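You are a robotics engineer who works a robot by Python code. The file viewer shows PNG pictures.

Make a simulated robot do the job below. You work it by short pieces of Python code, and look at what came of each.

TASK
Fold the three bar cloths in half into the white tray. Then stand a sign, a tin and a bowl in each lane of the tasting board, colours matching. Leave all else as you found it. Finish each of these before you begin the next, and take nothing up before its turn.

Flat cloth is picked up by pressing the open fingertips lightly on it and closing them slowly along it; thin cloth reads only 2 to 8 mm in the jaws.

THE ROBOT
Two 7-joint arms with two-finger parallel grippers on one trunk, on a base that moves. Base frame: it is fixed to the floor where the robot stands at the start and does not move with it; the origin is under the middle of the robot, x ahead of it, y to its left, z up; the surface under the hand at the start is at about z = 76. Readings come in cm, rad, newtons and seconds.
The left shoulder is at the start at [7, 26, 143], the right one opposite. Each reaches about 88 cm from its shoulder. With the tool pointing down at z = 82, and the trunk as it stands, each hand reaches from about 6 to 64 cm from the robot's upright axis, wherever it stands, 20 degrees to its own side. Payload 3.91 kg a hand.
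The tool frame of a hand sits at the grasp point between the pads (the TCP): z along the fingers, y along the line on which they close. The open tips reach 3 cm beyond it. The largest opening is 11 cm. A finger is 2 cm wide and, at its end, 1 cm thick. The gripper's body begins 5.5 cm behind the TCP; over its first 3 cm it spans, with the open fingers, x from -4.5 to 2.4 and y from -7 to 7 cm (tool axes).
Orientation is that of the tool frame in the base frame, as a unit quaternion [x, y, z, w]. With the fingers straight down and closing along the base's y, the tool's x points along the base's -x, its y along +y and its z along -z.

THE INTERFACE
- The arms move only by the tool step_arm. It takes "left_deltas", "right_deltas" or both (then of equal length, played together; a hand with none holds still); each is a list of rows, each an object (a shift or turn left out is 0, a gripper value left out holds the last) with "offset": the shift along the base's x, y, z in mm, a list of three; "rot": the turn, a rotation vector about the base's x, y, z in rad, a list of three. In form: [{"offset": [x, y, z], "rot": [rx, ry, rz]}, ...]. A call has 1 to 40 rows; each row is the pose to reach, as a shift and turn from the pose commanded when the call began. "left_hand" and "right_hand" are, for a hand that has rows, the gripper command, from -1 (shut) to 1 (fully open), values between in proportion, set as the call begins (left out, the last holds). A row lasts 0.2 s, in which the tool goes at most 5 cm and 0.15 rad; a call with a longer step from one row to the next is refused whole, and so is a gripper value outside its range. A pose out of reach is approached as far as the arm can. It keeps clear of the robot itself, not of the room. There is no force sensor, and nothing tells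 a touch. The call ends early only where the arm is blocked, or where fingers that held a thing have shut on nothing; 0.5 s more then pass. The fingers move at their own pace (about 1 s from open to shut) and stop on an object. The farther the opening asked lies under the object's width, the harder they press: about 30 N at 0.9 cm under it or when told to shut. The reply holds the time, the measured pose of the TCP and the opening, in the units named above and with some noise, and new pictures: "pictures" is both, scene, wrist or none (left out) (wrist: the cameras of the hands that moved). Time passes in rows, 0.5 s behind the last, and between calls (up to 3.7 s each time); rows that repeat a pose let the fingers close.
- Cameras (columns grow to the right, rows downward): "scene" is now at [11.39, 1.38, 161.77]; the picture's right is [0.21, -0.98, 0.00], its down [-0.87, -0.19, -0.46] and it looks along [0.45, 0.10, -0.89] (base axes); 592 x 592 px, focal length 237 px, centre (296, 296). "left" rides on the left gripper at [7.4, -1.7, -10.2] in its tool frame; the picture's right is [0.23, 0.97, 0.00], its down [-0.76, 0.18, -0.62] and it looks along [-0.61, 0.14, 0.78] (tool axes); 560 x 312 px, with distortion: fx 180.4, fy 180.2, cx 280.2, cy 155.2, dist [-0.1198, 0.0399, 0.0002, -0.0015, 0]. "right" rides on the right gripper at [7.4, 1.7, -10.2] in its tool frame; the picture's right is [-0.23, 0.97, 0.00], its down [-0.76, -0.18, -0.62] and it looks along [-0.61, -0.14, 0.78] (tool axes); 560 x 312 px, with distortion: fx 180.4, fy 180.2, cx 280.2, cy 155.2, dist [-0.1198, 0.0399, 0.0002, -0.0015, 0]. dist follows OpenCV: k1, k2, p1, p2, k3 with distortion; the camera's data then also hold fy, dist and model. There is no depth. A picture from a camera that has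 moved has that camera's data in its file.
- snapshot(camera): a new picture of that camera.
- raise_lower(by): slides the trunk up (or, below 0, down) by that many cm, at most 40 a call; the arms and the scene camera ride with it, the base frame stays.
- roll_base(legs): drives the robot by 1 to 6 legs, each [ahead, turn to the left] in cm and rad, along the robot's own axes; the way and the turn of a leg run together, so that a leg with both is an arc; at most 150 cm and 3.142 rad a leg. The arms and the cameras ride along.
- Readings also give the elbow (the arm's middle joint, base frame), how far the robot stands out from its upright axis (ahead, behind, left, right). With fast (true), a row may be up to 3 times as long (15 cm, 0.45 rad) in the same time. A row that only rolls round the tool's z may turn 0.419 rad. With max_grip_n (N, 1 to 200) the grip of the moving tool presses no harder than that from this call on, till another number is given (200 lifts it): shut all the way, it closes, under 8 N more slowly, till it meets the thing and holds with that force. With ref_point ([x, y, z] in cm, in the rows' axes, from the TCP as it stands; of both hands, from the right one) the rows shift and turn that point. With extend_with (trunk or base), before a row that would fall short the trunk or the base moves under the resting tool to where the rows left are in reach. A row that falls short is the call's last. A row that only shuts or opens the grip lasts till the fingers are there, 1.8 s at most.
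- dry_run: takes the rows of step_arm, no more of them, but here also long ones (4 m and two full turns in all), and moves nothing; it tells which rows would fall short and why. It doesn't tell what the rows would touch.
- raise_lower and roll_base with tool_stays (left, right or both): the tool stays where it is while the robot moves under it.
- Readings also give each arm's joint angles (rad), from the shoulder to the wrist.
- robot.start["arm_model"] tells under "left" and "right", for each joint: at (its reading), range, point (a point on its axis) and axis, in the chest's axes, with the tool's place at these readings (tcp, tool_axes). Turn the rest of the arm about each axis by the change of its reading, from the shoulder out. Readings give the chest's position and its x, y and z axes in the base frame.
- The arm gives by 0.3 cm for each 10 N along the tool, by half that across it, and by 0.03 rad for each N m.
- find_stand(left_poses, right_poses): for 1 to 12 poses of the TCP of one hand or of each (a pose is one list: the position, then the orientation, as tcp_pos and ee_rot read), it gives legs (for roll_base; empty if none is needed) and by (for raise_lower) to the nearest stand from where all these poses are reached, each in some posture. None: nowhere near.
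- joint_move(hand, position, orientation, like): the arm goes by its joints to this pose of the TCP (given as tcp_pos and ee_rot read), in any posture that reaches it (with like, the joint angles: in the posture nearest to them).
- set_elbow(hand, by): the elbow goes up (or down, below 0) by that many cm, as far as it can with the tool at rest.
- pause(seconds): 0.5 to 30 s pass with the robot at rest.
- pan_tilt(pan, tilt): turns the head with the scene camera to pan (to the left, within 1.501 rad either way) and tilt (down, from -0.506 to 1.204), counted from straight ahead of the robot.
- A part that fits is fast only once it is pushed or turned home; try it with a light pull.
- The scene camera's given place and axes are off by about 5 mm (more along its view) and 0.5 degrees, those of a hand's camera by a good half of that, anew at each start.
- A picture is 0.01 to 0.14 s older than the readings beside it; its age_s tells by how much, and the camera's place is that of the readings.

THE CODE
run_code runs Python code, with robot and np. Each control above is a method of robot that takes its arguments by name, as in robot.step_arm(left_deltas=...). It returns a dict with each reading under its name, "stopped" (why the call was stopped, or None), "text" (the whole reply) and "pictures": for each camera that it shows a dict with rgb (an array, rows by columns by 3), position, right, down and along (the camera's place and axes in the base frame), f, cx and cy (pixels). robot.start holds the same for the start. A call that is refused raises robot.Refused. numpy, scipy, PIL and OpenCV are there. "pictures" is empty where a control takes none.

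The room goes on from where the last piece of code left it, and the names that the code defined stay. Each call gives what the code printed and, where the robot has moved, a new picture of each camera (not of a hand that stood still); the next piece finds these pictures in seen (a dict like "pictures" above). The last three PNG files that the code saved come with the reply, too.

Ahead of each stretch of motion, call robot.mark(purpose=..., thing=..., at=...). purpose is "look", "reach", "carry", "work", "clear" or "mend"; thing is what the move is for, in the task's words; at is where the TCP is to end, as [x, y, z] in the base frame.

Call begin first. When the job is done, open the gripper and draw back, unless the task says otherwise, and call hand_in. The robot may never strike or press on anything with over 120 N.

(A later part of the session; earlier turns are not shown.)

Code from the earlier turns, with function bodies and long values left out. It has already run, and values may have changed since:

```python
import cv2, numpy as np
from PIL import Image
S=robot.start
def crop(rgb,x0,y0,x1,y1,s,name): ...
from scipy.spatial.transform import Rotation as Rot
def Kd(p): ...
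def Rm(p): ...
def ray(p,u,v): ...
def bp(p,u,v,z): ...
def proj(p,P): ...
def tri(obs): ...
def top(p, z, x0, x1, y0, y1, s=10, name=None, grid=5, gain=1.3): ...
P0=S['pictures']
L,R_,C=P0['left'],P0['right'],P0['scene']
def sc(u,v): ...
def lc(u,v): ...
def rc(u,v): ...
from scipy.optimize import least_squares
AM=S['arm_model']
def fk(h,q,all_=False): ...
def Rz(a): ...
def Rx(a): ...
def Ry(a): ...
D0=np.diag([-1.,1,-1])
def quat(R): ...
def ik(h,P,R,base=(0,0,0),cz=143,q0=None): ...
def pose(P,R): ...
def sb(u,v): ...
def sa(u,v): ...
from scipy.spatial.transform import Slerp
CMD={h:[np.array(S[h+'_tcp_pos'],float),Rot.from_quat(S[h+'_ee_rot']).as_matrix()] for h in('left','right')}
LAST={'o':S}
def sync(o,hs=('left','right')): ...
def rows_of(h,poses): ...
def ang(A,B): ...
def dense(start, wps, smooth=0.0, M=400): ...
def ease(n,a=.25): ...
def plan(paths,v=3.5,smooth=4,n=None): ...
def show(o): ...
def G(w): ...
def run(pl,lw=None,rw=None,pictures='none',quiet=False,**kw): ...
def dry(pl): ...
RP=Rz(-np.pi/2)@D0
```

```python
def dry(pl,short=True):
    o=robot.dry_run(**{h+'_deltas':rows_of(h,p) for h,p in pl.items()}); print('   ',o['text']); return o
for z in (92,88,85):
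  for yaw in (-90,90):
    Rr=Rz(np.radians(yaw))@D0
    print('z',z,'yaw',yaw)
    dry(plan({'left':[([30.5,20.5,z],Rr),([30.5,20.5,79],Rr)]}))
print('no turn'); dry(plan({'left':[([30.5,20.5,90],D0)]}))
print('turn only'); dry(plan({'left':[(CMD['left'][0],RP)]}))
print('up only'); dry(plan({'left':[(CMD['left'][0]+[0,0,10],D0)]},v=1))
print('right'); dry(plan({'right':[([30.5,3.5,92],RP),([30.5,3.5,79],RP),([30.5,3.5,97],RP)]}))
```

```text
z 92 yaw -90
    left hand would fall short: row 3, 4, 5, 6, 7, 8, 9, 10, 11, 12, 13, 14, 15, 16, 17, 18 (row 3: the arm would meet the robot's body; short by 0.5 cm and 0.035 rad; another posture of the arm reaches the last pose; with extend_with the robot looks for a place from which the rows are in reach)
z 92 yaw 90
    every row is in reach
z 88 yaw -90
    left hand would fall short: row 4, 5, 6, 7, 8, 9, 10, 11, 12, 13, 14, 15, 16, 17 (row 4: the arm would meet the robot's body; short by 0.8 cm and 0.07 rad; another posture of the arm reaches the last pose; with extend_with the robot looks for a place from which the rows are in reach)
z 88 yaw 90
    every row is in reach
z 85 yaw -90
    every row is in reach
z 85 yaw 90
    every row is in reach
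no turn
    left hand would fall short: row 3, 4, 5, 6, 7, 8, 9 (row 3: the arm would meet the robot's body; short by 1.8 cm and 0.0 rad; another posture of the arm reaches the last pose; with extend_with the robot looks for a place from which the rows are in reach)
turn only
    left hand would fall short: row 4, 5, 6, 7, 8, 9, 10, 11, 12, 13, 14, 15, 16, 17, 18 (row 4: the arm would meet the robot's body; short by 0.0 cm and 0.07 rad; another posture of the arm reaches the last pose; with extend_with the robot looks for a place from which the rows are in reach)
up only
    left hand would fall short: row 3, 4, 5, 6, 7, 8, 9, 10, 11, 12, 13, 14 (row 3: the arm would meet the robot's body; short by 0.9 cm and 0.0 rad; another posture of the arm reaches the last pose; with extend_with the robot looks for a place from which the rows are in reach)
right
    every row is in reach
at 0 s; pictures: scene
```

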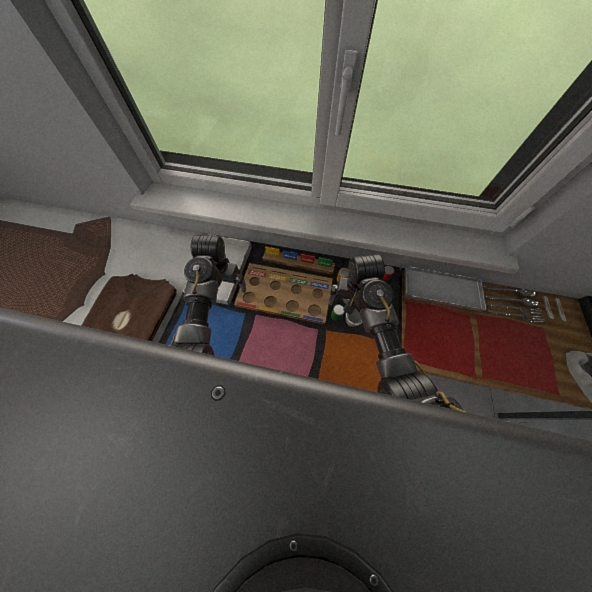

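```python
pl=plan({'left':[([30.6,20.7,85],RP)],'right':[([30.6,3.7,85],RP)]},v=3.8)
o=dry(pl)
if 'every row' in o['text']:
    robot.mark(purpose='reach',thing='pink bar cloth',at=[30.6,20.7,85])
    o=run(pl,lw=4.5,rw=4.5,pictures='both')
    P1=o['pictures']
    top(P1['left'],76,-10,55,-25,35,16,'a.png')
    top(P1['right'],76,-10,55,-45,15,16,'b.png')
```

```text
every row is in reach
stopped: None t 4.0
left [30.62, 20.7, 85.05] err [0.02 0.   0.05] rot err 0.005 w 4.51 elbow [0.9, 24.8, 105.6] q [-0.244, -0.031, 0.002, 1.866, -0.613, -1.63, -0.967]
right [30.61, 3.74, 84.99] err [ 0.01  0.04 -0.01] rot err 0.005 w 4.45 elbow [12.3, -18.7, 106.1] q [0.105, -0.122, -1.093, 1.44, 0.864, -1.614, 1.799]
base [0.37, -0.11, -0.001] chest [0.02, 0.02, 142.99] out [36.0, 28.0, 32.0, 32.0]
at 4 s; pictures: scene, right, left, a.png, b.png
```

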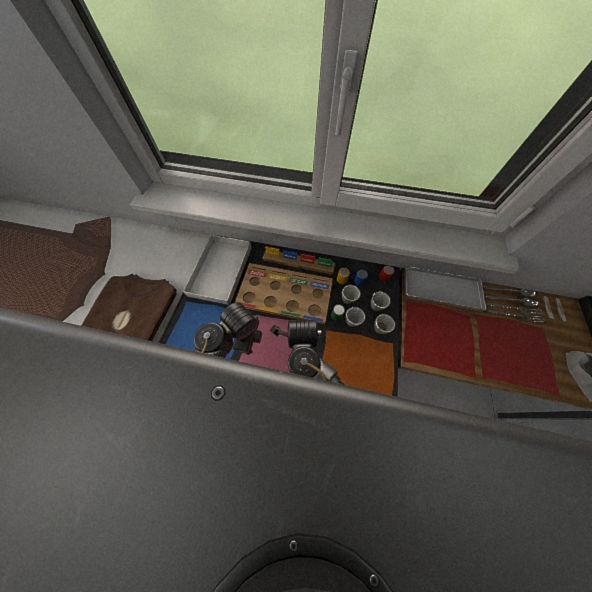

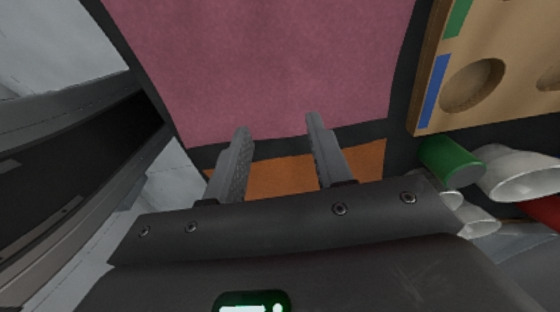

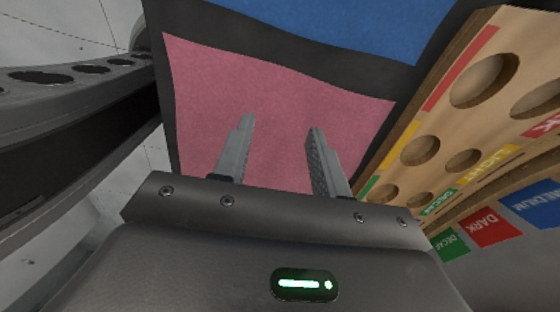

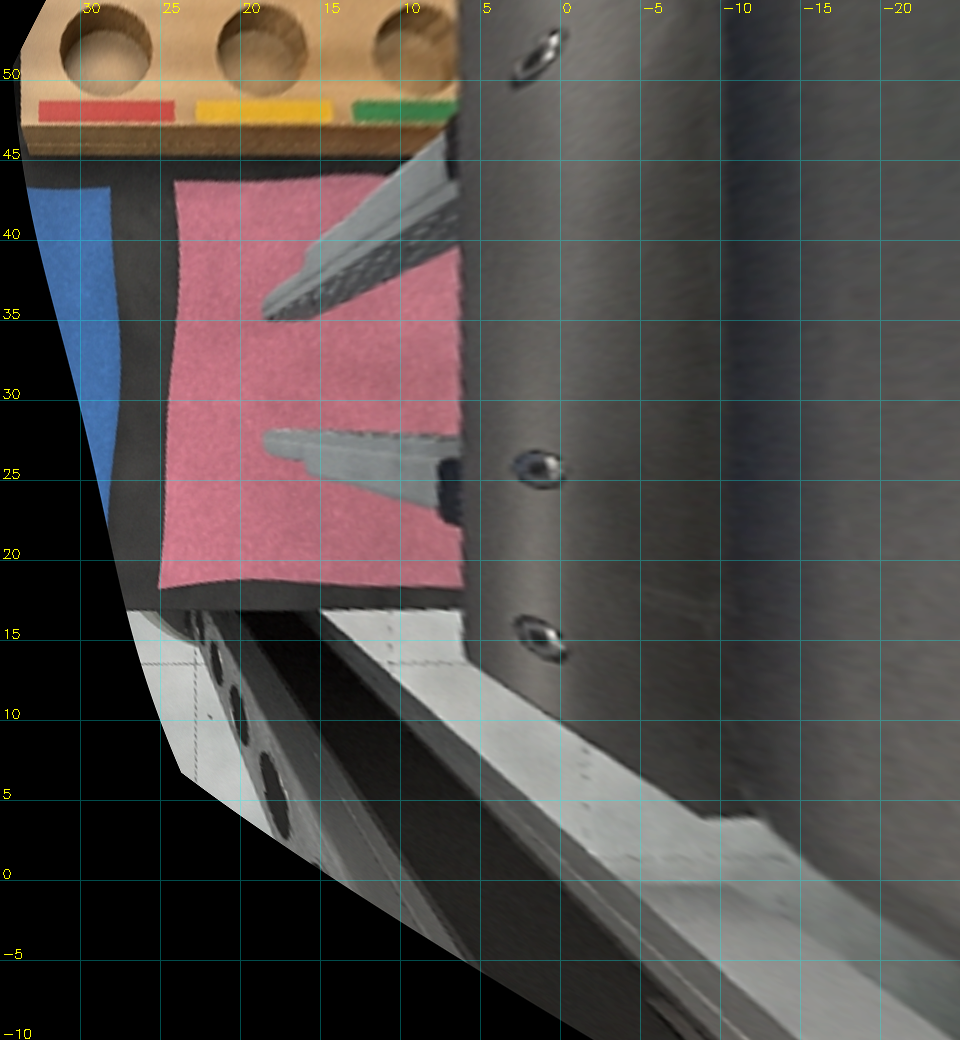

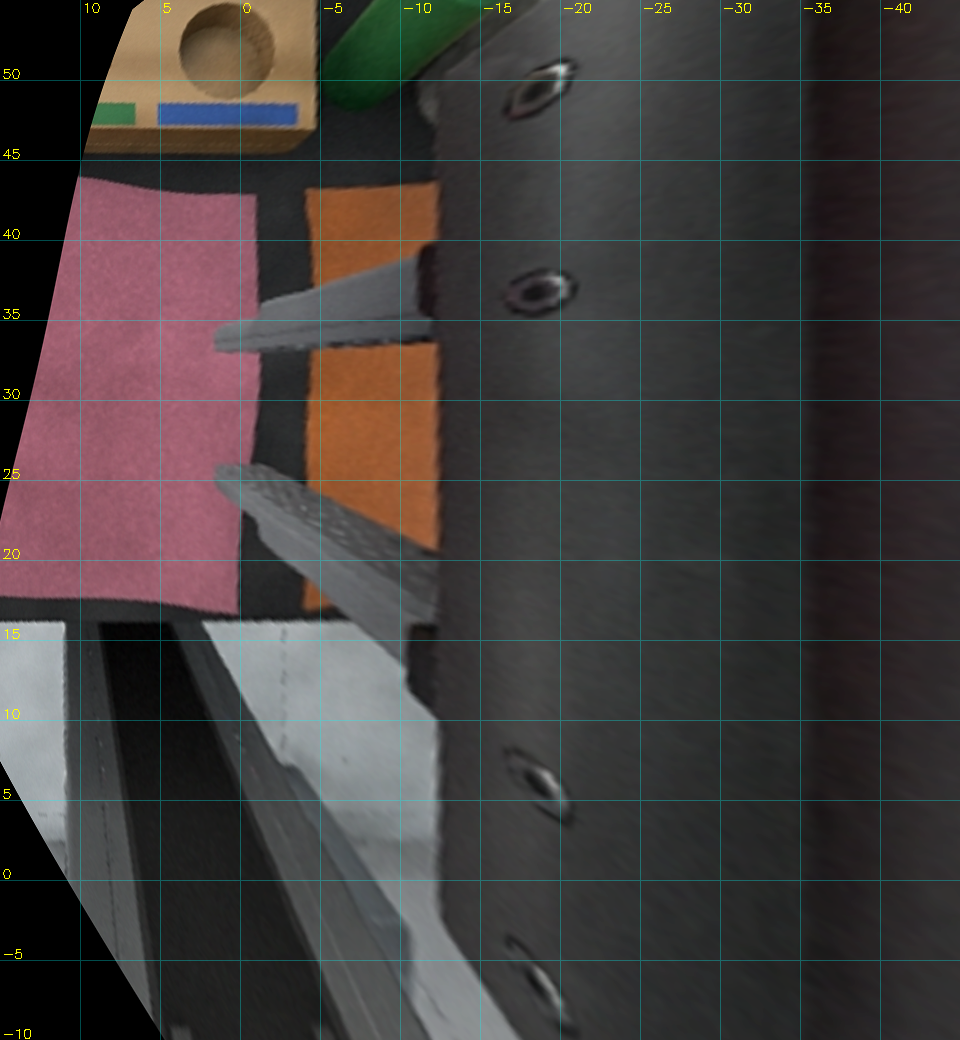

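```python
PICS=[]  # (cam name, picture)
for PP in (P0,P1):
    for k in('scene','left','right'): PICS.append((k,PP[k]))
CAL={k:np.zeros(6) for k in('scene','left','right')}
def fix(k,p,c=None):
    c=CAL[k] if c is None else c
    R=Rm(p); U,_,Vt=np.linalg.svd(R); R=U@Vt
    q=dict(p); q['position']=np.array(p['position'])+R@c[:3]
    R2=R@Rot.from_rotvec(c[3:]).as_matrix()
    q['right'],q['down'],q['along']=R2[:,0],R2[:,1],R2[:,2]
    return q
def patch(p,X,r=1.6,s=16):
    return top(p,X[2],X[0]-r,X[0]+r,X[1]-r,X[1]+r,s,grid=0,gain=1.0)
FE={'pink_fl':[43.5,24.3,76.3],'pink_fr':[42.6,-.7,76.3],'pink_nl':[18.3,25,76.3],'pink_nr':[17,.3,76.3],'blue_fr':[43.2,28.4,76.3],'blue_fl':[43.1,53.2,76.3],'or_fl':[42.8,-3.8,76.3],'or_fr':[42.9,-29.2,76.3]}
lanes=[28.5,19.8,11.1,2.4]
for i,y in enumerate(lanes):
    FE['sL%d'%i]=[46.1,y+3.75,78.1]; FE['sR%d'%i]=[46.1,y-3.75,78.1]
    FE['lL%d'%i]=[60.9,y+3.75,78.1]; FE['lR%d'%i]=[60.9,y-3.75,78.1]
def sheet(FE,pics,name,r=1.6,s=16):
    rows=[]
    for k,p in pics:
        row=[]
        for n,X in FE.items():
            im=patch(fix(k,p),X,r,s); im=np.clip(im*1.4,0,255).astype(np.uint8); c=im.shape[0]//2
            im[c,c-2:c+3]=(0,255,255); im[c-2:c+3,c]=(0,255,255); im[0]=255; im[:,0]=255
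            cv2.putText(im,n,(1,9),0,.3,(255,255,0),1); row.append(im)
        rows.append(np.hstack(row))
    Image.fromarray(np.vstack(rows)).save(name)
sheet(FE,PICS,'a.png',1.6,20)
crop(P1['scene']['rgb'],170,225,420,375,6,'b.png')
```

```text
at 4 s; pictures: a.png, b.png
```

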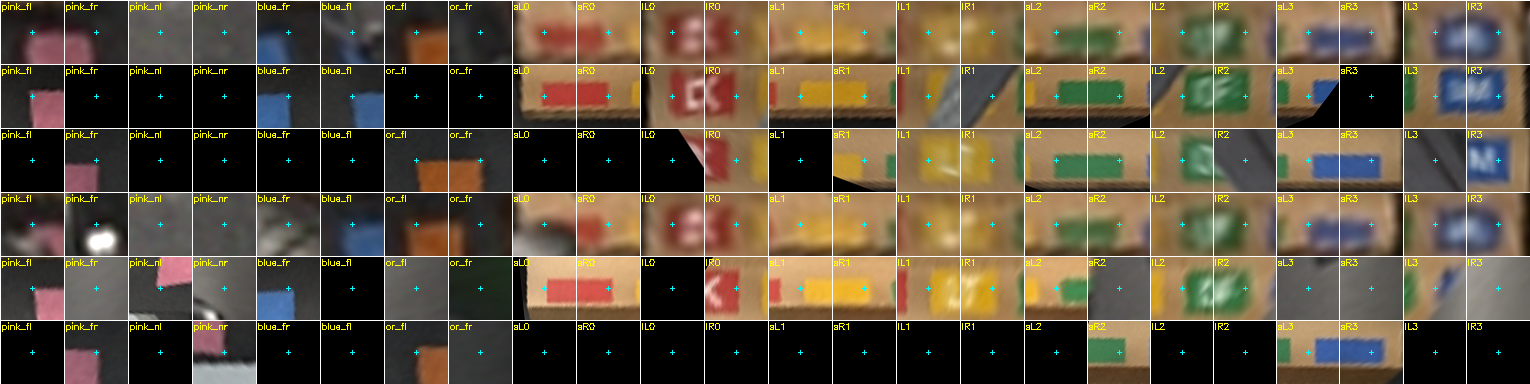

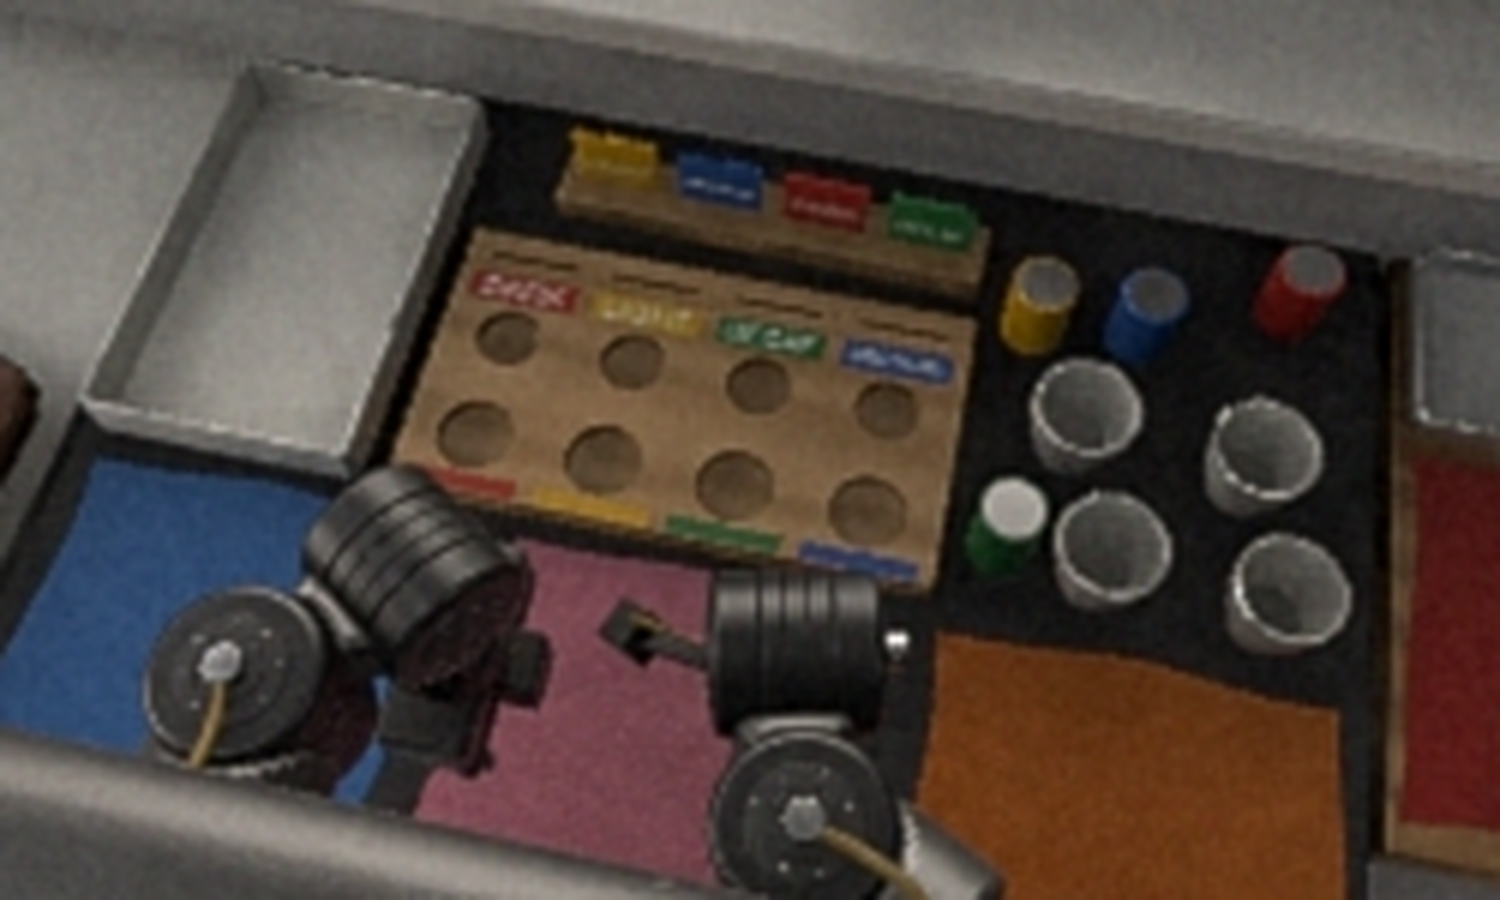

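```python
from scipy.ndimage import map_coordinates, gaussian_filter1d
BN=['x0','y0','yaw','z','pitch','hl','s0','s1','l0','l1','rb','xs','rs']
BP=np.array([49.1,15.45,0,78.1,8.7,3.75,-3.5,-2.4,10.6,12.8,2.55,7.7,2.2])
def bw(B,l):  # board local -> world
    l=np.atleast_2d(l); c,s=np.cos(B[2]),np.sin(B[2])
    return np.stack([B[0]+c*l[:,0]-s*l[:,1],B[1]+s*l[:,0]+c*l[:,1],np.full(len(l),B[3])],1)
def bmodel(B):
    pts=[];nr=[];kind=[]
    for i in range(4):
        y=(1.5-i)*B[4]
        for (a,b,kd) in((B[6],B[7],'s'),(B[8],B[9],'l')):
            for t in np.linspace(-.85,.85,7):
                pts+=[[a,y+t*B[5]],[b,y+t*B[5]]]; nr+=[[-1,0],[1,0]]; kind+=[kd,kd]
            for t in(.3,.5,.7):
                pts+=[[a+t*(b-a),y+B[5]],[a+t*(b-a),y-B[5]]]; nr+=[[0,1],[0,-1]]; kind+=[kd,kd]
        for (x,r) in((0,B[10]),(B[11],B[12])):
            for t in np.arange(20)*np.pi/10:
                pts.append([x+r*np.cos(t),y+r*np.sin(t)]); nr.append([np.cos(t),np.sin(t)]); kind.append('h')
    return np.array(pts),np.array(nr,float),np.array(kind)
def samp(p,X):
    uv=proj(p,X); f=p['rgb'].astype(float)
    v=np.stack([map_coordinates(f[:,:,c],[uv[:,1],uv[:,0]],order=1,cval=-1) for c in range(3)],1)
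    return v,uv
def iswood(c): return (c[...,0]>c[...,1]*1.1)&(c[...,1]>c[...,2]*1.2)&(c[...,0]<c[...,1]*1.55)&(c[...,1]<c[...,2]*1.9)&(c[...,0]>45)
def bmeasure(k,p,B,w=.55):
    q=fix(k,p); pts,nr,kind=bmodel(B); ts=np.linspace(-w,w,45); out=[]
    X=bw(B,(pts[:,None]+ts[None,:,None]*nr[:,None]).reshape(-1,2))
    V,UV=samp(q,X); V=V.reshape(len(pts),-1,3); UV=UV.reshape(len(pts),-1,2)
    cc=(X.reshape(len(pts),-1,3)[:,22]-q['position']); cosv=cc@q['along']/np.linalg.norm(cc,axis=1)
    for j in range(len(pts)):
        v=V[j]
        if v.min()<0 or cosv[j]<.45: continue
        sc_=np.linalg.norm(UV[j,-1]-UV[j,0])/(2*w)
        if kind[j]=='h':
            if not iswood(v[::4]).all() and not (iswood(v[-8:]).all() and v[4,0]>1.25*v[4,2]): continue
            g=gaussian_filter1d(v.sum(1),max(1.,.5/sc_/(ts[1]-ts[0])),order=1,mode='nearest'); con=v[-10:].sum(1).mean()-v[:22].sum(1).min()
            if con<25: continue
        else:
            ch=v/v.sum(1,keepdims=True)
            g=np.linalg.norm(gaussian_filter1d(ch,max(1.,.5/sc_/(ts[1]-ts[0])),axis=0,order=1,mode='nearest'),axis=1)
            if np.ptp(ch,axis=0).max()<.06 or np.ptp(ch,axis=1).min()<.03 and kind[j]=='s': continue
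        i=int(np.argmax(g))
        if i<4 or i>40: continue
        if not iswood(v[min(44,i+12)]): continue
        lo=i;hi=i
        while lo>0 and g[lo-1]>.6*g[i]: lo-=1
        while hi<44 and g[hi+1]>.6*g[i]: hi+=1
        ww=g[lo:hi+1]-.6*g[i]; t=(np.arange(lo,hi+1)*ww).sum()/ww.sum()
        out.append((j,np.interp(t,np.arange(45),UV[j,:,0]),np.interp(t,np.arange(45),UV[j,:,1])))
    return np.array(out).reshape(-1,3)
def calibrate(pics,iters=3,verbose=True):
    global BP
    ks=('scene','left','right')
    for it in range(iters):
        M=[bmeasure(k,p,BP,.6 if it==0 else .45) for k,p in pics]
        def f(x,per=False):
            B=x[:13]; cal={k:x[13+6*i:19+6*i] for i,k in enumerate(ks)}
            pts,nr,kind=bmodel(B); r=[]
            for n,((k,p),m) in enumerate(zip(pics,M)):
                if not len(m): r.append(np.zeros(0)); continue
                q=fix(k,p,cal[k]); q['position']=q['position']+x[31+3*n:34+3*n]; j=m[:,0].astype(int)
                a=proj(q,bw(B,pts[j])); tg=proj(q,bw(B,pts[j]+.05*nr[j][:,::-1]*[1,-1]))-a; tg/=np.linalg.norm(tg,axis=1,keepdims=True)
                d=m[:,1:]-a; r.append((d[:,0]*tg[:,1]-d[:,1]*tg[:,0])/.6)
            if per: return r
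            for k in ks:
                s=1 if k=='scene' else .6
                r+= [cal[k][:3]/(.4*s)*2,cal[k][3:]/(.007*s)*2]
            r.append(x[31:]/.05*2)
            return np.concatenate(r)
        x0=np.r_[BP,np.concatenate([CAL[k] for k in ks]),np.zeros(3*len(pics))]
        r=least_squares(f,x0,loss='soft_l1',f_scale=1.5,x_scale='jac')
        BP=r.x[:13]
        for i,k in enumerate(ks): CAL[k]=r.x[13+6*i:19+6*i]
    if verbose:
        print(dict(zip(BN,np.round(BP,3).tolist())))
        for k in ks: print(k,np.round(CAL[k],4))
        print([(len(e),round(float(np.median(np.abs(e)))*.6,2) if len(e) else 0) for e in f(r.x,True)]); print(np.round(r.x[31:].reshape(-1,3),2).tolist())
calibrate(PICS)
a=top(fix('left',P1['left']),76.3,14,48,3,33,20); b=top(fix('right',P1['right']),76.3,14,48,-12,18,20)
Image.fromarray(np.hstack([a,b])).save('a.png')
top(fix('scene',P1['scene']),76.3,20,80,-35,60,14,'b.png')
sheet(FE,PICS,'c.png',1.6,20)
```

```text
{'x0': 49.382, 'y0': 15.174, 'yaw': -0.003, 'z': 78.214, 'pitch': 8.823, 'hl': 3.784, 's0': -4.007, 's1': -2.88, 'l0': 10.356, 'l1': 12.565, 'rb': 2.612, 'xs': 7.605, 'rs': 2.248}
scene [ 9.310e-02 -5.530e-02 -2.354e-01  1.000e-03  3.400e-03  2.000e-04]
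left [-0.0853 -0.069  -0.3323 -0.0021 -0.0024  0.0063]
right [ 1.584e-01 -5.240e-02  2.791e-01 -1.600e-03 -2.500e-03  2.000e-04]
[(182, 0.11), (212, 0.2), (146, 0.16), (177, 0.11), (154, 0.19), (29, 0.2)]
[[-0.0, 0.0, 0.0], [-0.02, -0.0, 0.0], [0.02, 0.0, -0.01], [0.0, -0.0, 0.0], [-0.0, -0.01, 0.0], [0.0, 0.01, 0.0]]
at 4 s; pictures: a.png, b.png, c.png
```

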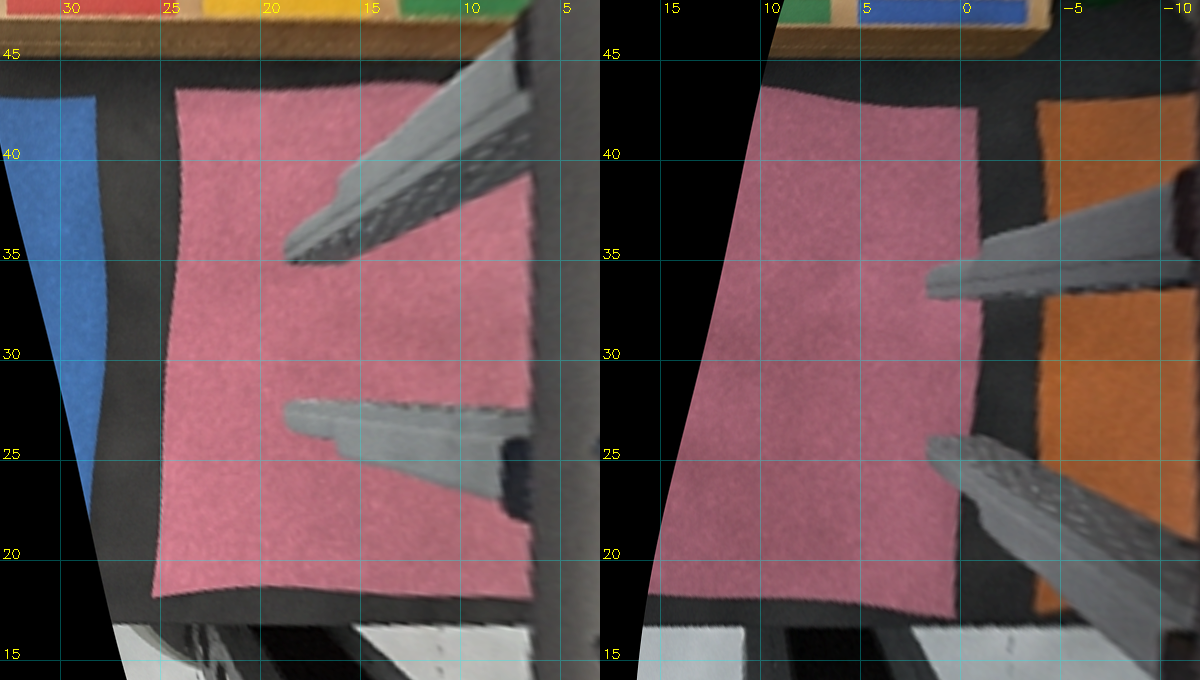

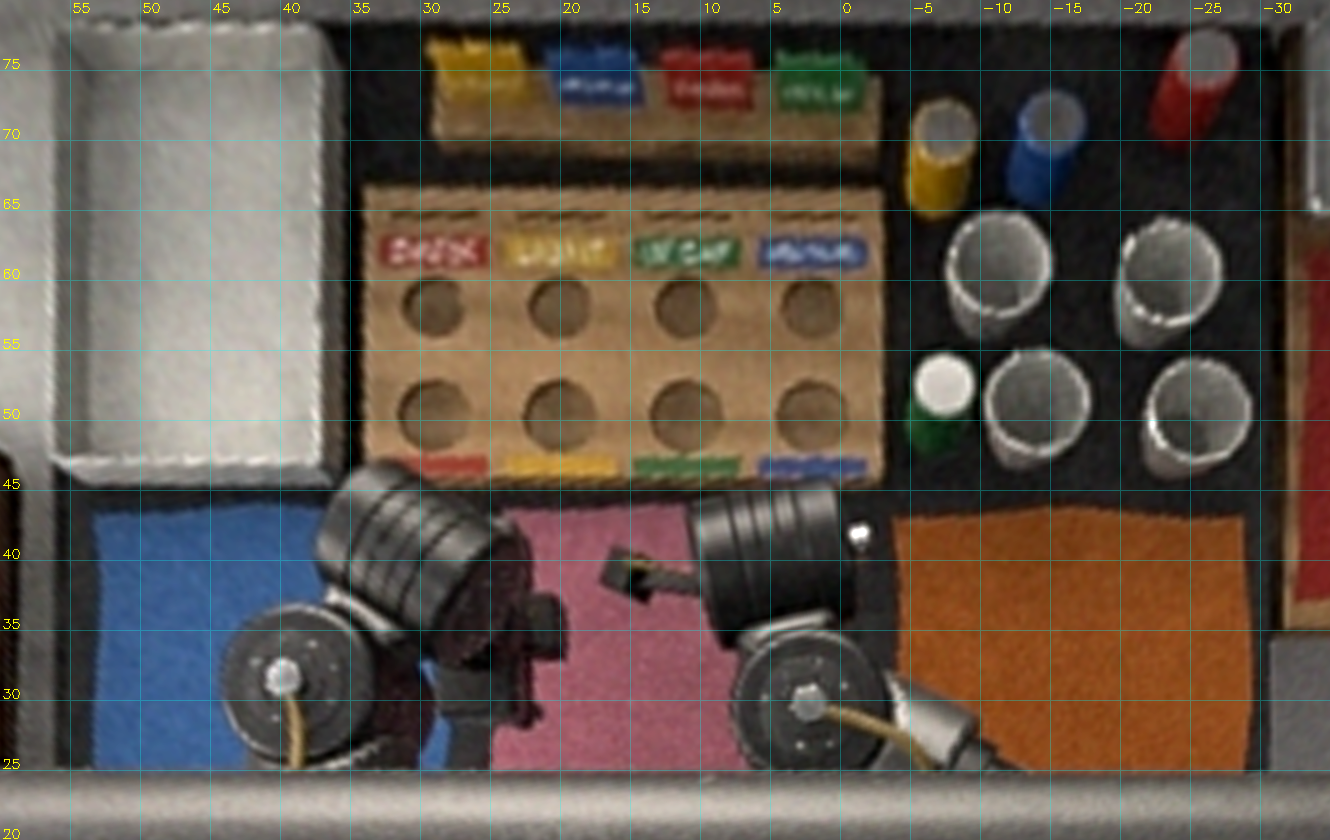

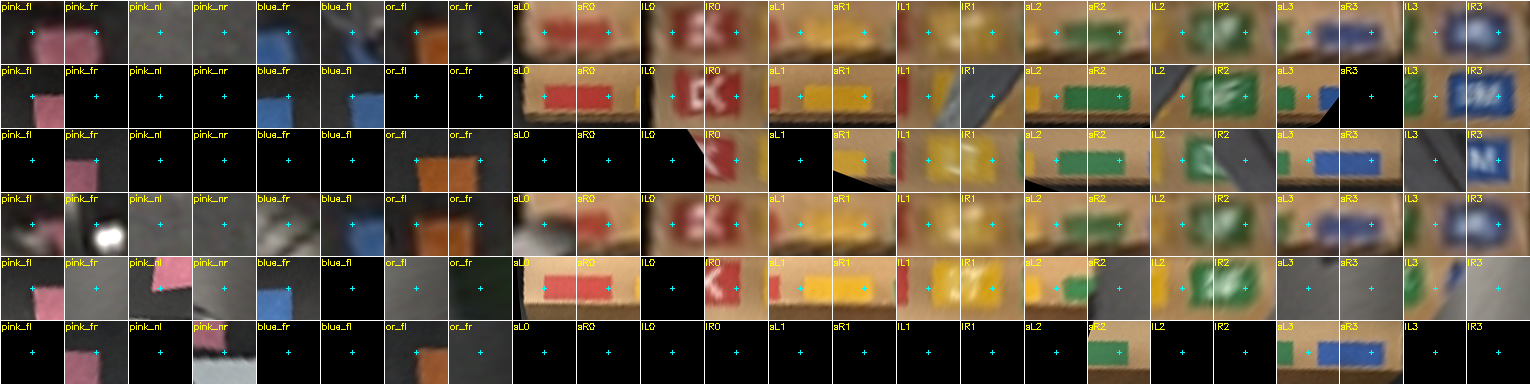

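```python
top(fix('scene',P1['scene']),79.6,42,80,30,60,24,'a.png',grid=2)
def emu(P,R,stand,cz):
    o=LAST['o']; b=o['robot x, y, heading']; A=Rz(b[2]-stand[2])
    p=A@(np.array(P,float)-[stand[0],stand[1],0])+[b[0],b[1],o['chest position'][2]-cz]
    return p,A@R
def dryseq(seq,verbose=True):
    # seq: list of (stand,cz,Lpose,Rpose)
    pl={'left':[emu(*s[2],s[0],s[1]) for s in seq],'right':[emu(*s[3],s[0],s[1]) for s in seq]}
    return dry(pl)
def pair(c,yaw,half,tilt=0,lean=0):
    # yaw 0: fold line along x, right hand far. tilt: fingers toward +y of that frame; lean: toward +x
    A=Rz(yaw); R=A@Rx(np.radians(tilt))@Ry(-np.radians(lean))@D0; c=np.array(c,float)
    return (c-A@[half,0,0],R),(c+A@[half,0,0],R)
print(pair([0,0,0],0,8.5,30,15)[0][1][:,2])
A0=(0.37,-.11,0)
for T,cz in (((7.4,8.3,np.radians(50)),128),((7.4,8.3,np.radians(50)),133),((7.4,8.3,np.radians(45)),133),((6,10,np.radians(45)),130),((7.4,8.3,np.radians(50)),137)):
    seq=[(A0,cz,*pair([30.5,11.8,85],-np.pi/2,8.5)),(A0,cz,*pair([30.5,11.8,79],-np.pi/2,8.5)),(A0,cz,*pair([31,11.8,86],-np.pi/2,8.5,10)),
         (A0,cz,*pair([38,11.8,95],-np.pi/2,8.5,30)),
         (T,cz,*pair([45,46,95],-.35,8.5,30,10)),(T,cz,*pair([59.5,50,94],0,8.5,30,15)),(T,cz,*pair([59.5,48,89],0,8.5,30,15)),(T,cz,*pair([59.5,39,80],0,8.5,35,15)),(T,cz,*pair([57,35,90],0,8.5,35,15))]
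    print(T,cz); dryseq(seq)
```

```text
[ 0.25881905  0.48296291 -0.8365163 ]
(7.4, 8.3, np.float64(0.8726646259971648)) 128
    left hand would fall short: row 1, 4, 5, 6, 7, 8, 9 (row 1: joint 6 at its end (1 is at the shoulder); short by 3.2 cm and 0.0 rad; no clear posture reaches the last pose from here; it does with the tool turned by [-0.017, -0.244, -0.07] rad about the base axes; with extend_with the robot looks for a place from which the rows are in reach)
right hand would fall short: row 1, 3, 4, 5, 9 (row 1: joint 6 at its end (1 is at the shoulder); short by 3.1 cm and 0.0 rad; another posture of the arm reaches the last pose; with extend_with the robot looks for a place from which the rows are in reach)
(7.4, 8.3, np.float64(0.8726646259971648)) 133
    left hand would fall short: row 8, 9 (row 8: the arm would meet the robot's body; short by 5.3 cm and 0.035 rad; no clear posture reaches the last pose from here; it does with the tool turned by [-0.017, -0.244, -0.07] rad about the base axes; with extend_with the robot looks for a place from which the rows are in reach)
(7.4, 8.3, np.float64(0.7853981633974483)) 133
    left hand would fall short: row 8 (row 8: the arm would meet the robot's body; short by 1.1 cm and 0.0 rad; another posture of the arm reaches the last pose; with extend_with the robot looks for a place from which the rows are in reach)
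(6, 10, np.float64(0.7853981633974483)) 130
    left hand would fall short: row 1, 5, 6, 7, 8, 9 (row 1: joint 6 at its end (1 is at the shoulder); short by 1.2 cm and 0.0 rad; another posture of the arm reaches the last pose; with extend_with the robot looks for a place from which the rows are in reach)
right hand would fall short: row 1, 4, 9 (row 1: joint 6 at its end (1 is at the shoulder); short by 0.8 cm and 0.0 rad; another posture of the arm reaches the last pose; with extend_with the robot looks for a place from which the rows are in reach)
(7.4, 8.3, np.float64(0.8726646259971648)) 137
    left hand would fall short: row 8, 9 (row 8: the arm would meet the robot's body; short by 7.3 cm and 0.052 rad; no clear posture reaches the last pose from here; it does with the tool turned by [-0.017, -0.244, -0.07] rad about the base axes; with extend_with the robot looks for a place from which the rows are in reach)
at 4 s; pictures: scene, a.png
```

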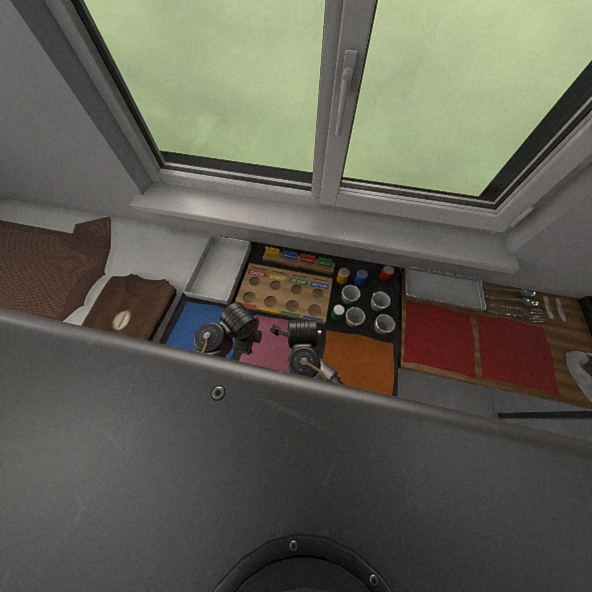

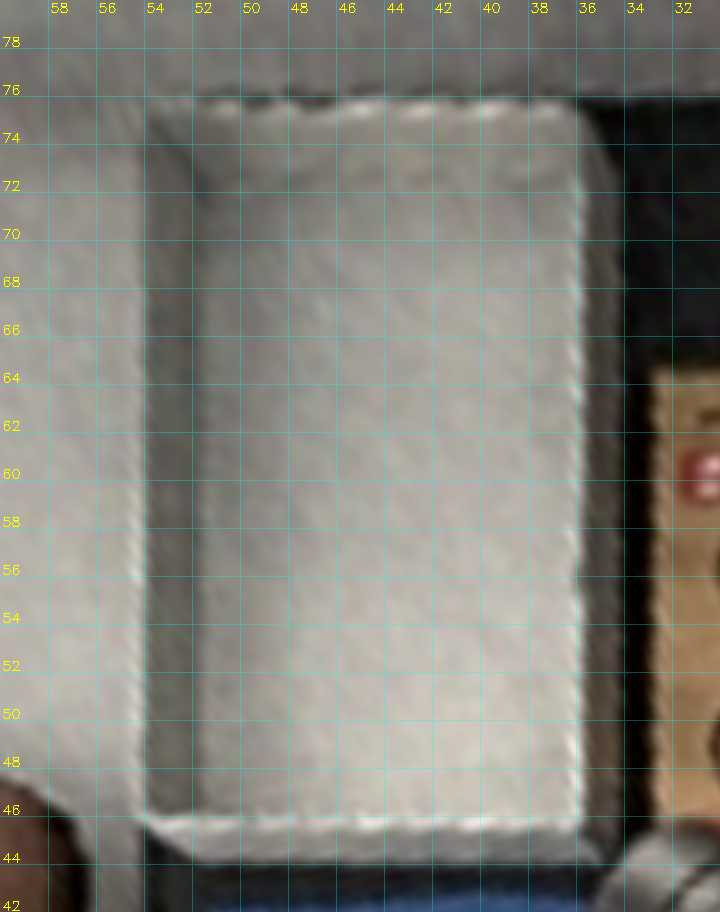

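```python
import re
def dry(pl,q=False):
    o=robot.dry_run(**{h+'_deltas':rows_of(h,p) for h,p in pl.items()})
    t=re.sub(r'; (no clear|another posture|with extend_with|it does)[^\n]*','',o['text'])
    if not q: print('   ',t.replace('\n',' | '))
    return o
def trayseq(T,cz,tilt=35):
    return [(T,cz,*pair([59.5,50,94],0,8.5,30,15)),(T,cz,*pair([59.5,49,89],0,8.5,30,15)),(T,cz,*pair([59.5,38.5,80],0,8.5,tilt,15)),(T,cz,*pair([58,34,88],0,8.5,tilt,15))]
for T in ((8,8,35),(8,8,40),(8,12,35),(8,12,40),(7,16,30),(7,16,35)):
  T=(T[0],T[1],np.radians(T[2]))
  for cz in (131,134,137):
    seq=[(A0,cz,*pair([30.5,11.8,82],-np.pi/2,8.5)),(A0,cz,*pair([30.5,11.8,79],-np.pi/2,8.5)),(A0,cz,*pair([31,11.8,86],-np.pi/2,8.5,15)),
         (A0,cz,*pair([38,11.8,94],-np.pi/2,8.5,30)),
         (T,cz,*pair([45,46,94],-.35,8.5,30,10))]+trayseq(T,cz)
    print(np.round(T,2),cz,end=''); dryseq(seq)
```

```text
[8.   8.   0.61] 131    left hand would fall short: row 5, 6, 7, 8, 9 (row 5: the arm would meet the robot's body; short by 4.1 cm and 0.227 rad
[8.   8.   0.61] 134    every row is in reach
[8.   8.   0.61] 137    every row is in reach
[8.  8.  0.7] 131    left hand would fall short: row 5, 6, 7, 8, 9 (row 5: the arm would meet the robot's body; short by 5.6 cm and 0.192 rad
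[8.  8.  0.7] 134    every row is in reach
[8.  8.  0.7] 137    every row is in reach
[ 8.   12.    0.61] 131    left hand would fall short: row 5, 6, 7, 8, 9 (row 5: the arm would meet the robot's body; short by 5.0 cm and 0.279 rad
[ 8.   12.    0.61] 134    left hand would fall short: row 5, 6, 7 (row 5: the arm would meet the robot's body; short by 4.5 cm and 0.244 rad
[ 8.   12.    0.61] 137    every row is in reach
[ 8.  12.   0.7] 131    left hand would fall short: row 5, 6, 7, 8, 9 (row 5: the arm would meet the robot's body; short by 7.1 cm and 0.244 rad
[ 8.  12.   0.7] 134    left hand would fall short: row 5, 9 (row 5: the arm would meet the robot's body; short by 0.9 cm and 0.035 rad
[ 8.  12.   0.7] 137    left hand would fall short: row 8 (row 8: the arm would meet the robot's body; short by 0.6 cm and 0.0 rad
[ 7.   16.    0.52] 131    left hand would fall short: row 5, 6, 7, 8, 9 (row 5: the arm would meet the robot's body; short by 4.8 cm and 0.367 rad
[ 7.   16.    0.52] 134    left hand would fall short: row 5, 6, 7, 8, 9 (row 5: the arm would meet the robot's body; short by 4.7 cm and 0.367 rad
[ 7.   16.    0.52] 137    every row is in reach
[ 7.   16.    0.61] 131    left hand would fall short: row 5, 6, 7, 8, 9 (row 5: the arm would meet the robot's body; short by 7.1 cm and 0.332 rad
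[ 7.   16.    0.61] 134    left hand would fall short: row 5, 6, 7, 8, 9 (row 5: the arm would meet the robot's body; short by 7.0 cm and 0.314 rad
[ 7.   16.    0.61] 137    left hand would fall short: row 8, 9 (row 8: the arm would meet the robot's body; short by 1.0 cm and 0.0 rad; the last pose is in reach with the trunk moved by -5.0 cm
at 4 s; pictures: scene
```

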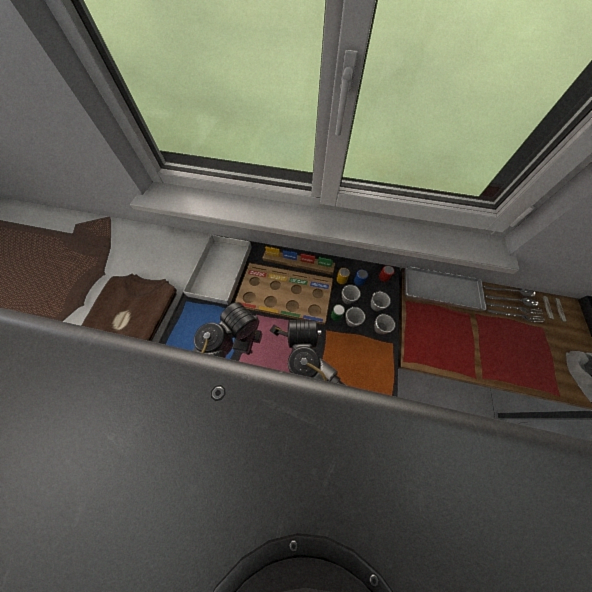

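```python
def pano(p,a0,a1,z0,z1,Rr=30,s=14):
    # columns: azimuth; rows: height on a cylinder of radius Rr round the camera
    az=np.radians(np.linspace(a0,a1,int(abs(a1-a0)*s))); zs=np.linspace(z1,z0,500)
    A,Z=np.meshgrid(az,zs); o=p['position']
    uv=proj(p,np.stack([o[0]+Rr*np.cos(A).ravel(),o[1]+Rr*np.sin(A).ravel(),Z.ravel()],1)).astype(np.float32)
    im=cv2.remap(p['rgb'],uv[:,0].reshape(A.shape),uv[:,1].reshape(A.shape),cv2.INTER_CUBIC)
    im=(255*(im/255.)**.6).astype(np.uint8)
    for a in range(int(min(a0,a1)),int(max(a0,a1)),5):
        c=int(abs(a-a0)*s); cv2.line(im,(c,0),(c,15),(255,255,0),1); cv2.putText(im,str(a),(c+2,25),0,.4,(255,255,0),1)
    return im
l=fix('left',P1['left']); r=fix('right',P1['right']); print(l['position'],r['position'])
Image.fromarray(np.vstack([pano(l,250,170,30,100),pano(r,250,170,30,100)])).save('a.png')
```

```text
[28.64630217 28.39315985 95.63783213] [32.37531529 10.92469745 94.96961802]
at 4 s; pictures: a.png
```

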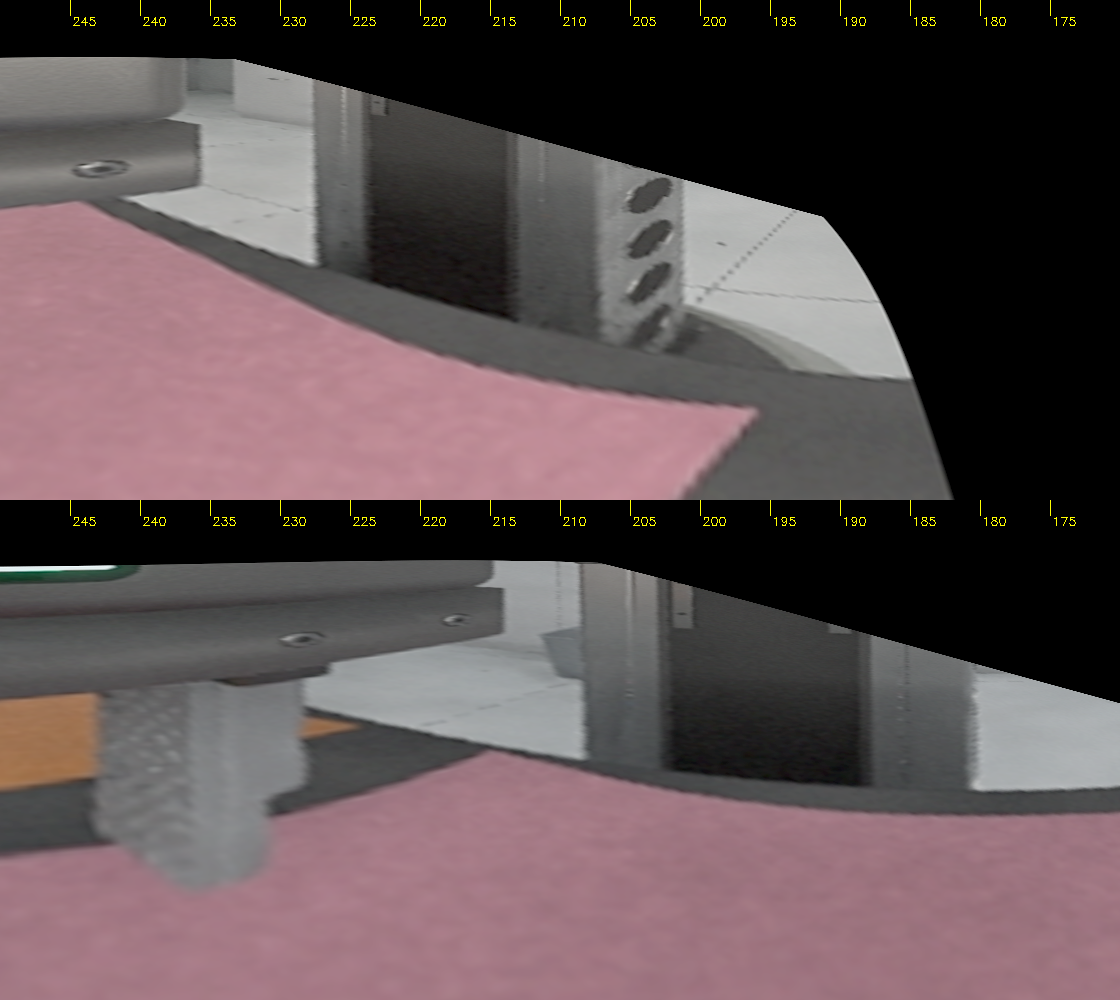

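```python
T=(9.4,7.0,np.radians(38))
for cz in (134,136,138,140):
    print(cz)
    pre=[(A0,cz,*pair([30.5,11.8,82],-np.pi/2,8.5)),(A0,cz,*pair([30.5,11.8,79],-np.pi/2,8.5)),(A0,cz,*pair([31,11.8,86],-np.pi/2,8.5,15)),
         (A0,cz,*pair([40,11.8,94],-np.pi/2,8.5,30)),(T,cz,*pair([50,48,94],-.3,8.5,30,10))]+trayseq(T,cz)
    blue=[(T,cz,*pair([45,37,88],0,8.5,20,10)),(T,cz,*pair([30.5,41,84],0,8.5)),(T,cz,*pair([30.5,41,79],0,8.5)),(T,cz,*pair([31,41,85],0,8.5,15,8)),(T,cz,*pair([36,44,94],0,8.5,30,15))]+trayseq(T,cz)
    dryseq(pre+blue)
    for hd in (-15,-30):
        O=(T[0],T[1],np.radians(hd))
        org=[(O,cz,*pair([30.5,-16.5,84],-np.pi/2,8.5)),(O,cz,*pair([30.5,-16.5,79],-np.pi/2,8.5)),(O,cz,*pair([31,-16.5,86],-np.pi/2,8.5,15)),(O,cz,*pair([36,-16.5,94],-np.pi/2,8.5,30,10)),(T,cz,*pair([50,48,94],-.3,8.5,30,10))]+trayseq(T,cz)
        dryseq(pre+org)
```

```text
134
    left hand would fall short: row 11 (row 11: the arm would meet the robot's body; short by 10.6 cm and 0.279 rad | right hand would fall short: row 11, 12 (row 11: the arm would meet the robot's body; short by 8.7 cm and 0.227 rad
    left hand would fall short: row 10, 11, 12, 13, 14, 15 (row 10: the arm would meet the robot's body; short by 8.2 cm and 0.279 rad | right hand would fall short: row 12 (row 12: the arm would meet the robot's body; short by 4.4 cm and 0.175 rad
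    left hand would fall short: row 10, 13, 14, 15, 16 (row 10: the arm would meet the robot's body; short by 5.7 cm and 0.175 rad
136
    left hand would fall short: row 11 (row 11: the arm would meet the robot's body; short by 4.9 cm and 0.14 rad | right hand would fall short: row 11 (row 11: the arm would meet the robot's body; short by 6.8 cm and 0.175 rad
    left hand would fall short: row 10 (row 10: the arm would meet the robot's body; short by 2.5 cm and 0.087 rad | right hand would fall short: row 12 (row 12: the arm would meet the robot's body; short by 3.4 cm and 0.122 rad
    left hand would fall short: row 10, 13 (row 10: the arm would meet the robot's body; short by 2.3 cm and 0.07 rad
138
    right hand would fall short: row 11, 12 (row 11: the arm would meet the robot's body; short by 3.9 cm and 0.105 rad
    right hand would fall short: row 12 (row 12: the arm would meet the robot's body; short by 2.8 cm and 0.105 rad
    every row is in reach
140
    right hand would fall short: row 11, 12 (row 11: the arm would meet the robot's body; short by 2.9 cm and 0.07 rad
    left hand would fall short: row 11 (row 11: the arm would meet the robot's body; short by 1.0 cm and 0.0 rad | right hand would fall short: row 12, 14 (row 12: the arm would meet the robot's body; short by 1.8 cm and 0.07 rad
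    every row is in reach
at 4 s; pictures: scene
```

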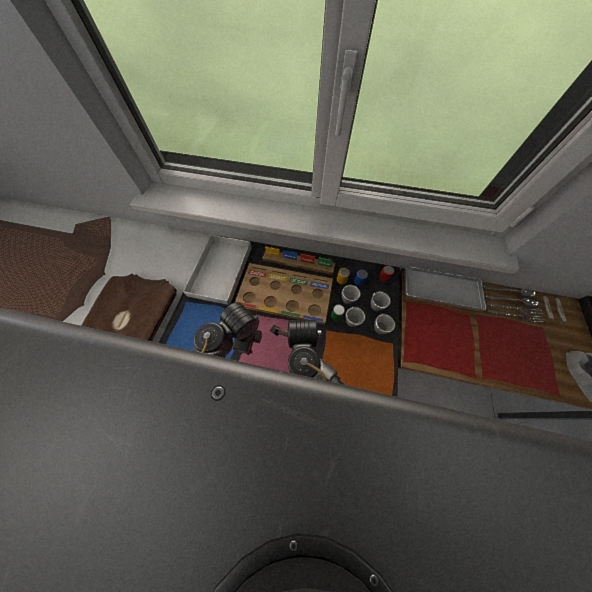

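```python
cz=143
dryseq([(A0,cz,*pair([30.5,11.8,79],-np.pi/2,8.5)),(A0,cz,*pair([31,11.8,86],-np.pi/2,8.5,15)),(A0,cz,*pair([40,11.8,94],-np.pi/2,8.5,30)),(T,cz,*pair([50,48,94],-.3,8.5,30,10))]+trayseq(T,cz))
YAW=-np.pi/2-np.radians(2.4); CC=np.array([30.5,11.8,0])
def pp(wps):  # list of pair() results -> paths
    return {'left':[w[0] for w in wps],'right':[w[1] for w in wps]}
robot.mark(purpose='reach',thing='pink bar cloth',at=[30.86,20.3,79.05])
o=run(plan(pp([pair(CC+[0,0,81.5],YAW,8.5),pair(CC+[0,0,79.05],YAW,8.5)]),n=7,smooth=2),pictures='wrist')
```

```text
left hand would fall short: row 7 (row 7: the arm would meet the robot's body; short by 1.2 cm and 0.0 rad | right hand would fall short: row 6, 7 (row 6: the arm is stretched; short by 2.6 cm and 0.0 rad
stopped: None t 6.2
left [30.85, 20.33, 79.15] err [-0.01  0.04  0.1 ] rot err 0.002 w 4.51 elbow [3.1, 30.0, 105.5] q [-0.183, 0.12, -0.195, 1.641, -0.546, -1.414, -0.855]
right [30.11, 3.33, 79.14] err [-0.03  0.02  0.09] rot err 0.005 w 4.45 elbow [10.2, -18.8, 105.91] q [0.033, -0.129, -0.904, 1.299, 0.337, -1.412, 2.183]
base [0.37, -0.11, -0.001] chest [-0.04, -0.04, 143.04] out [36.0, 28.0, 36.0, 32.0]
at 6 s; pictures: scene, right, left
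```

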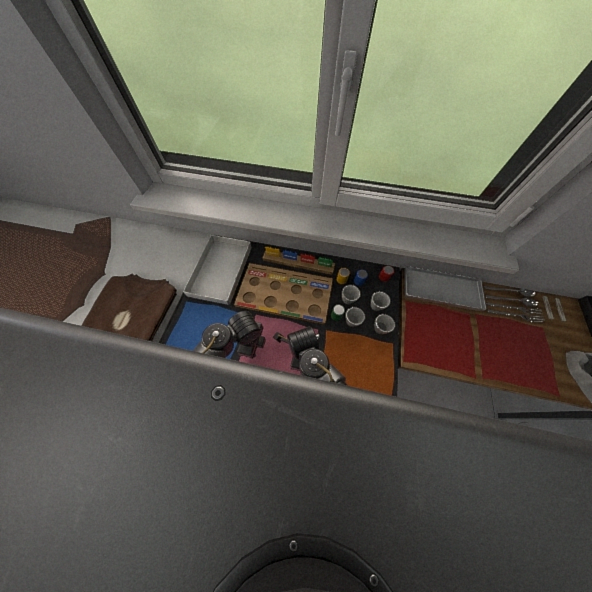

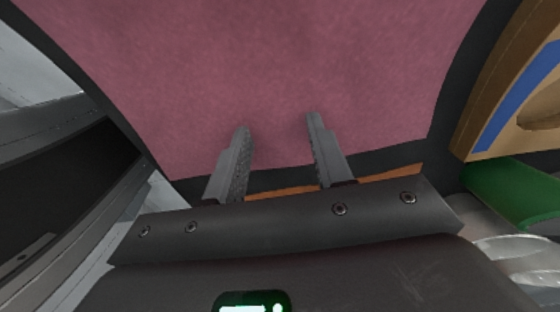

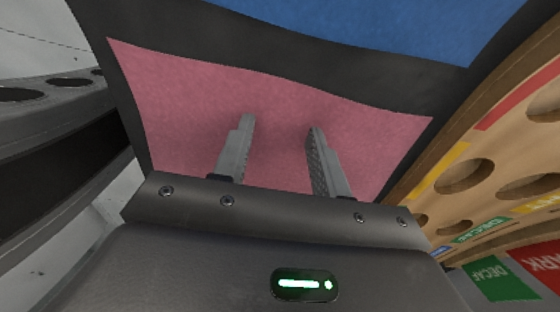

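```python
robot.mark(purpose='work',thing='pink bar cloth',at=[30.86,20.3,79.0])
w=pair(CC+[0,0,79.0],YAW,8.5)
o=run({'left':[w[0]]*6,'right':[w[1]]*6},lw=0,rw=0,max_grip_n=6,pictures='wrist')
print(o['text'])
```

```text
stopped: None t 12.4
left [30.9, 20.22, 79.15] err [ 0.04 -0.07  0.15] rot err 0.006 w 0.24 elbow [3.3, 29.9, 105.4] q [-0.18, 0.119, -0.199, 1.639, -0.548, -1.421, -0.855]
right [30.1, 3.36, 79.15] err [-0.04  0.05  0.15] rot err 0.008 w 1.16 elbow [10.0, -18.8, 105.9] q [0.03, -0.129, -0.895, 1.304, 0.333, -1.408, 2.178]
base [0.37, -0.11, -0.001] chest [-0.06, 0.02, 143.02] out [37.0, 28.0, 36.0, 32.0]
clock: 12.4
left_tcp_pos: [30.9, 20.22, 79.15]
left_ee_rot: [0.723, 0.691, -0.001, -0.002]
left_grip_width: 0.24
left_joint angles: [-0.18, 0.119, -0.199, 1.639, -0.548, -1.421, -0.855]
left_elbow: [3.3, 29.9, 105.4]
right_tcp_pos: [30.1, 3.36, 79.15]
right_ee_rot: [0.72, 0.694, 0.002, -0.002]
right_grip_width: 1.16
right_joint angles: [0.03, -0.129, -0.895, 1.304, 0.333, -1.408, 2.178]
right_elbow: [10.0, -18.8, 105.9]
left joints allow a turn about the tool's z of: [4.189, -3.142]
right joints allow a turn about the tool's z of: [0.0, -6.283]
trunk travel left (down, up): [-94.0, 0.0]
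robot x, y, heading: [0.37, -0.11, -0.001]
stands out: [37.0, 28.0, 36.0, 32.0]
chest position: [-0.06, 0.02, 143.02]
chest axes: [[1.0, 0.0001, 0.0004], [-0.0001, 1.0, -0.0001], [-0.0004, 0.0001, 1.0]]
head pan, tilt: [0.211, 1.094]
at 12 s; pictures: scene, right, left
```

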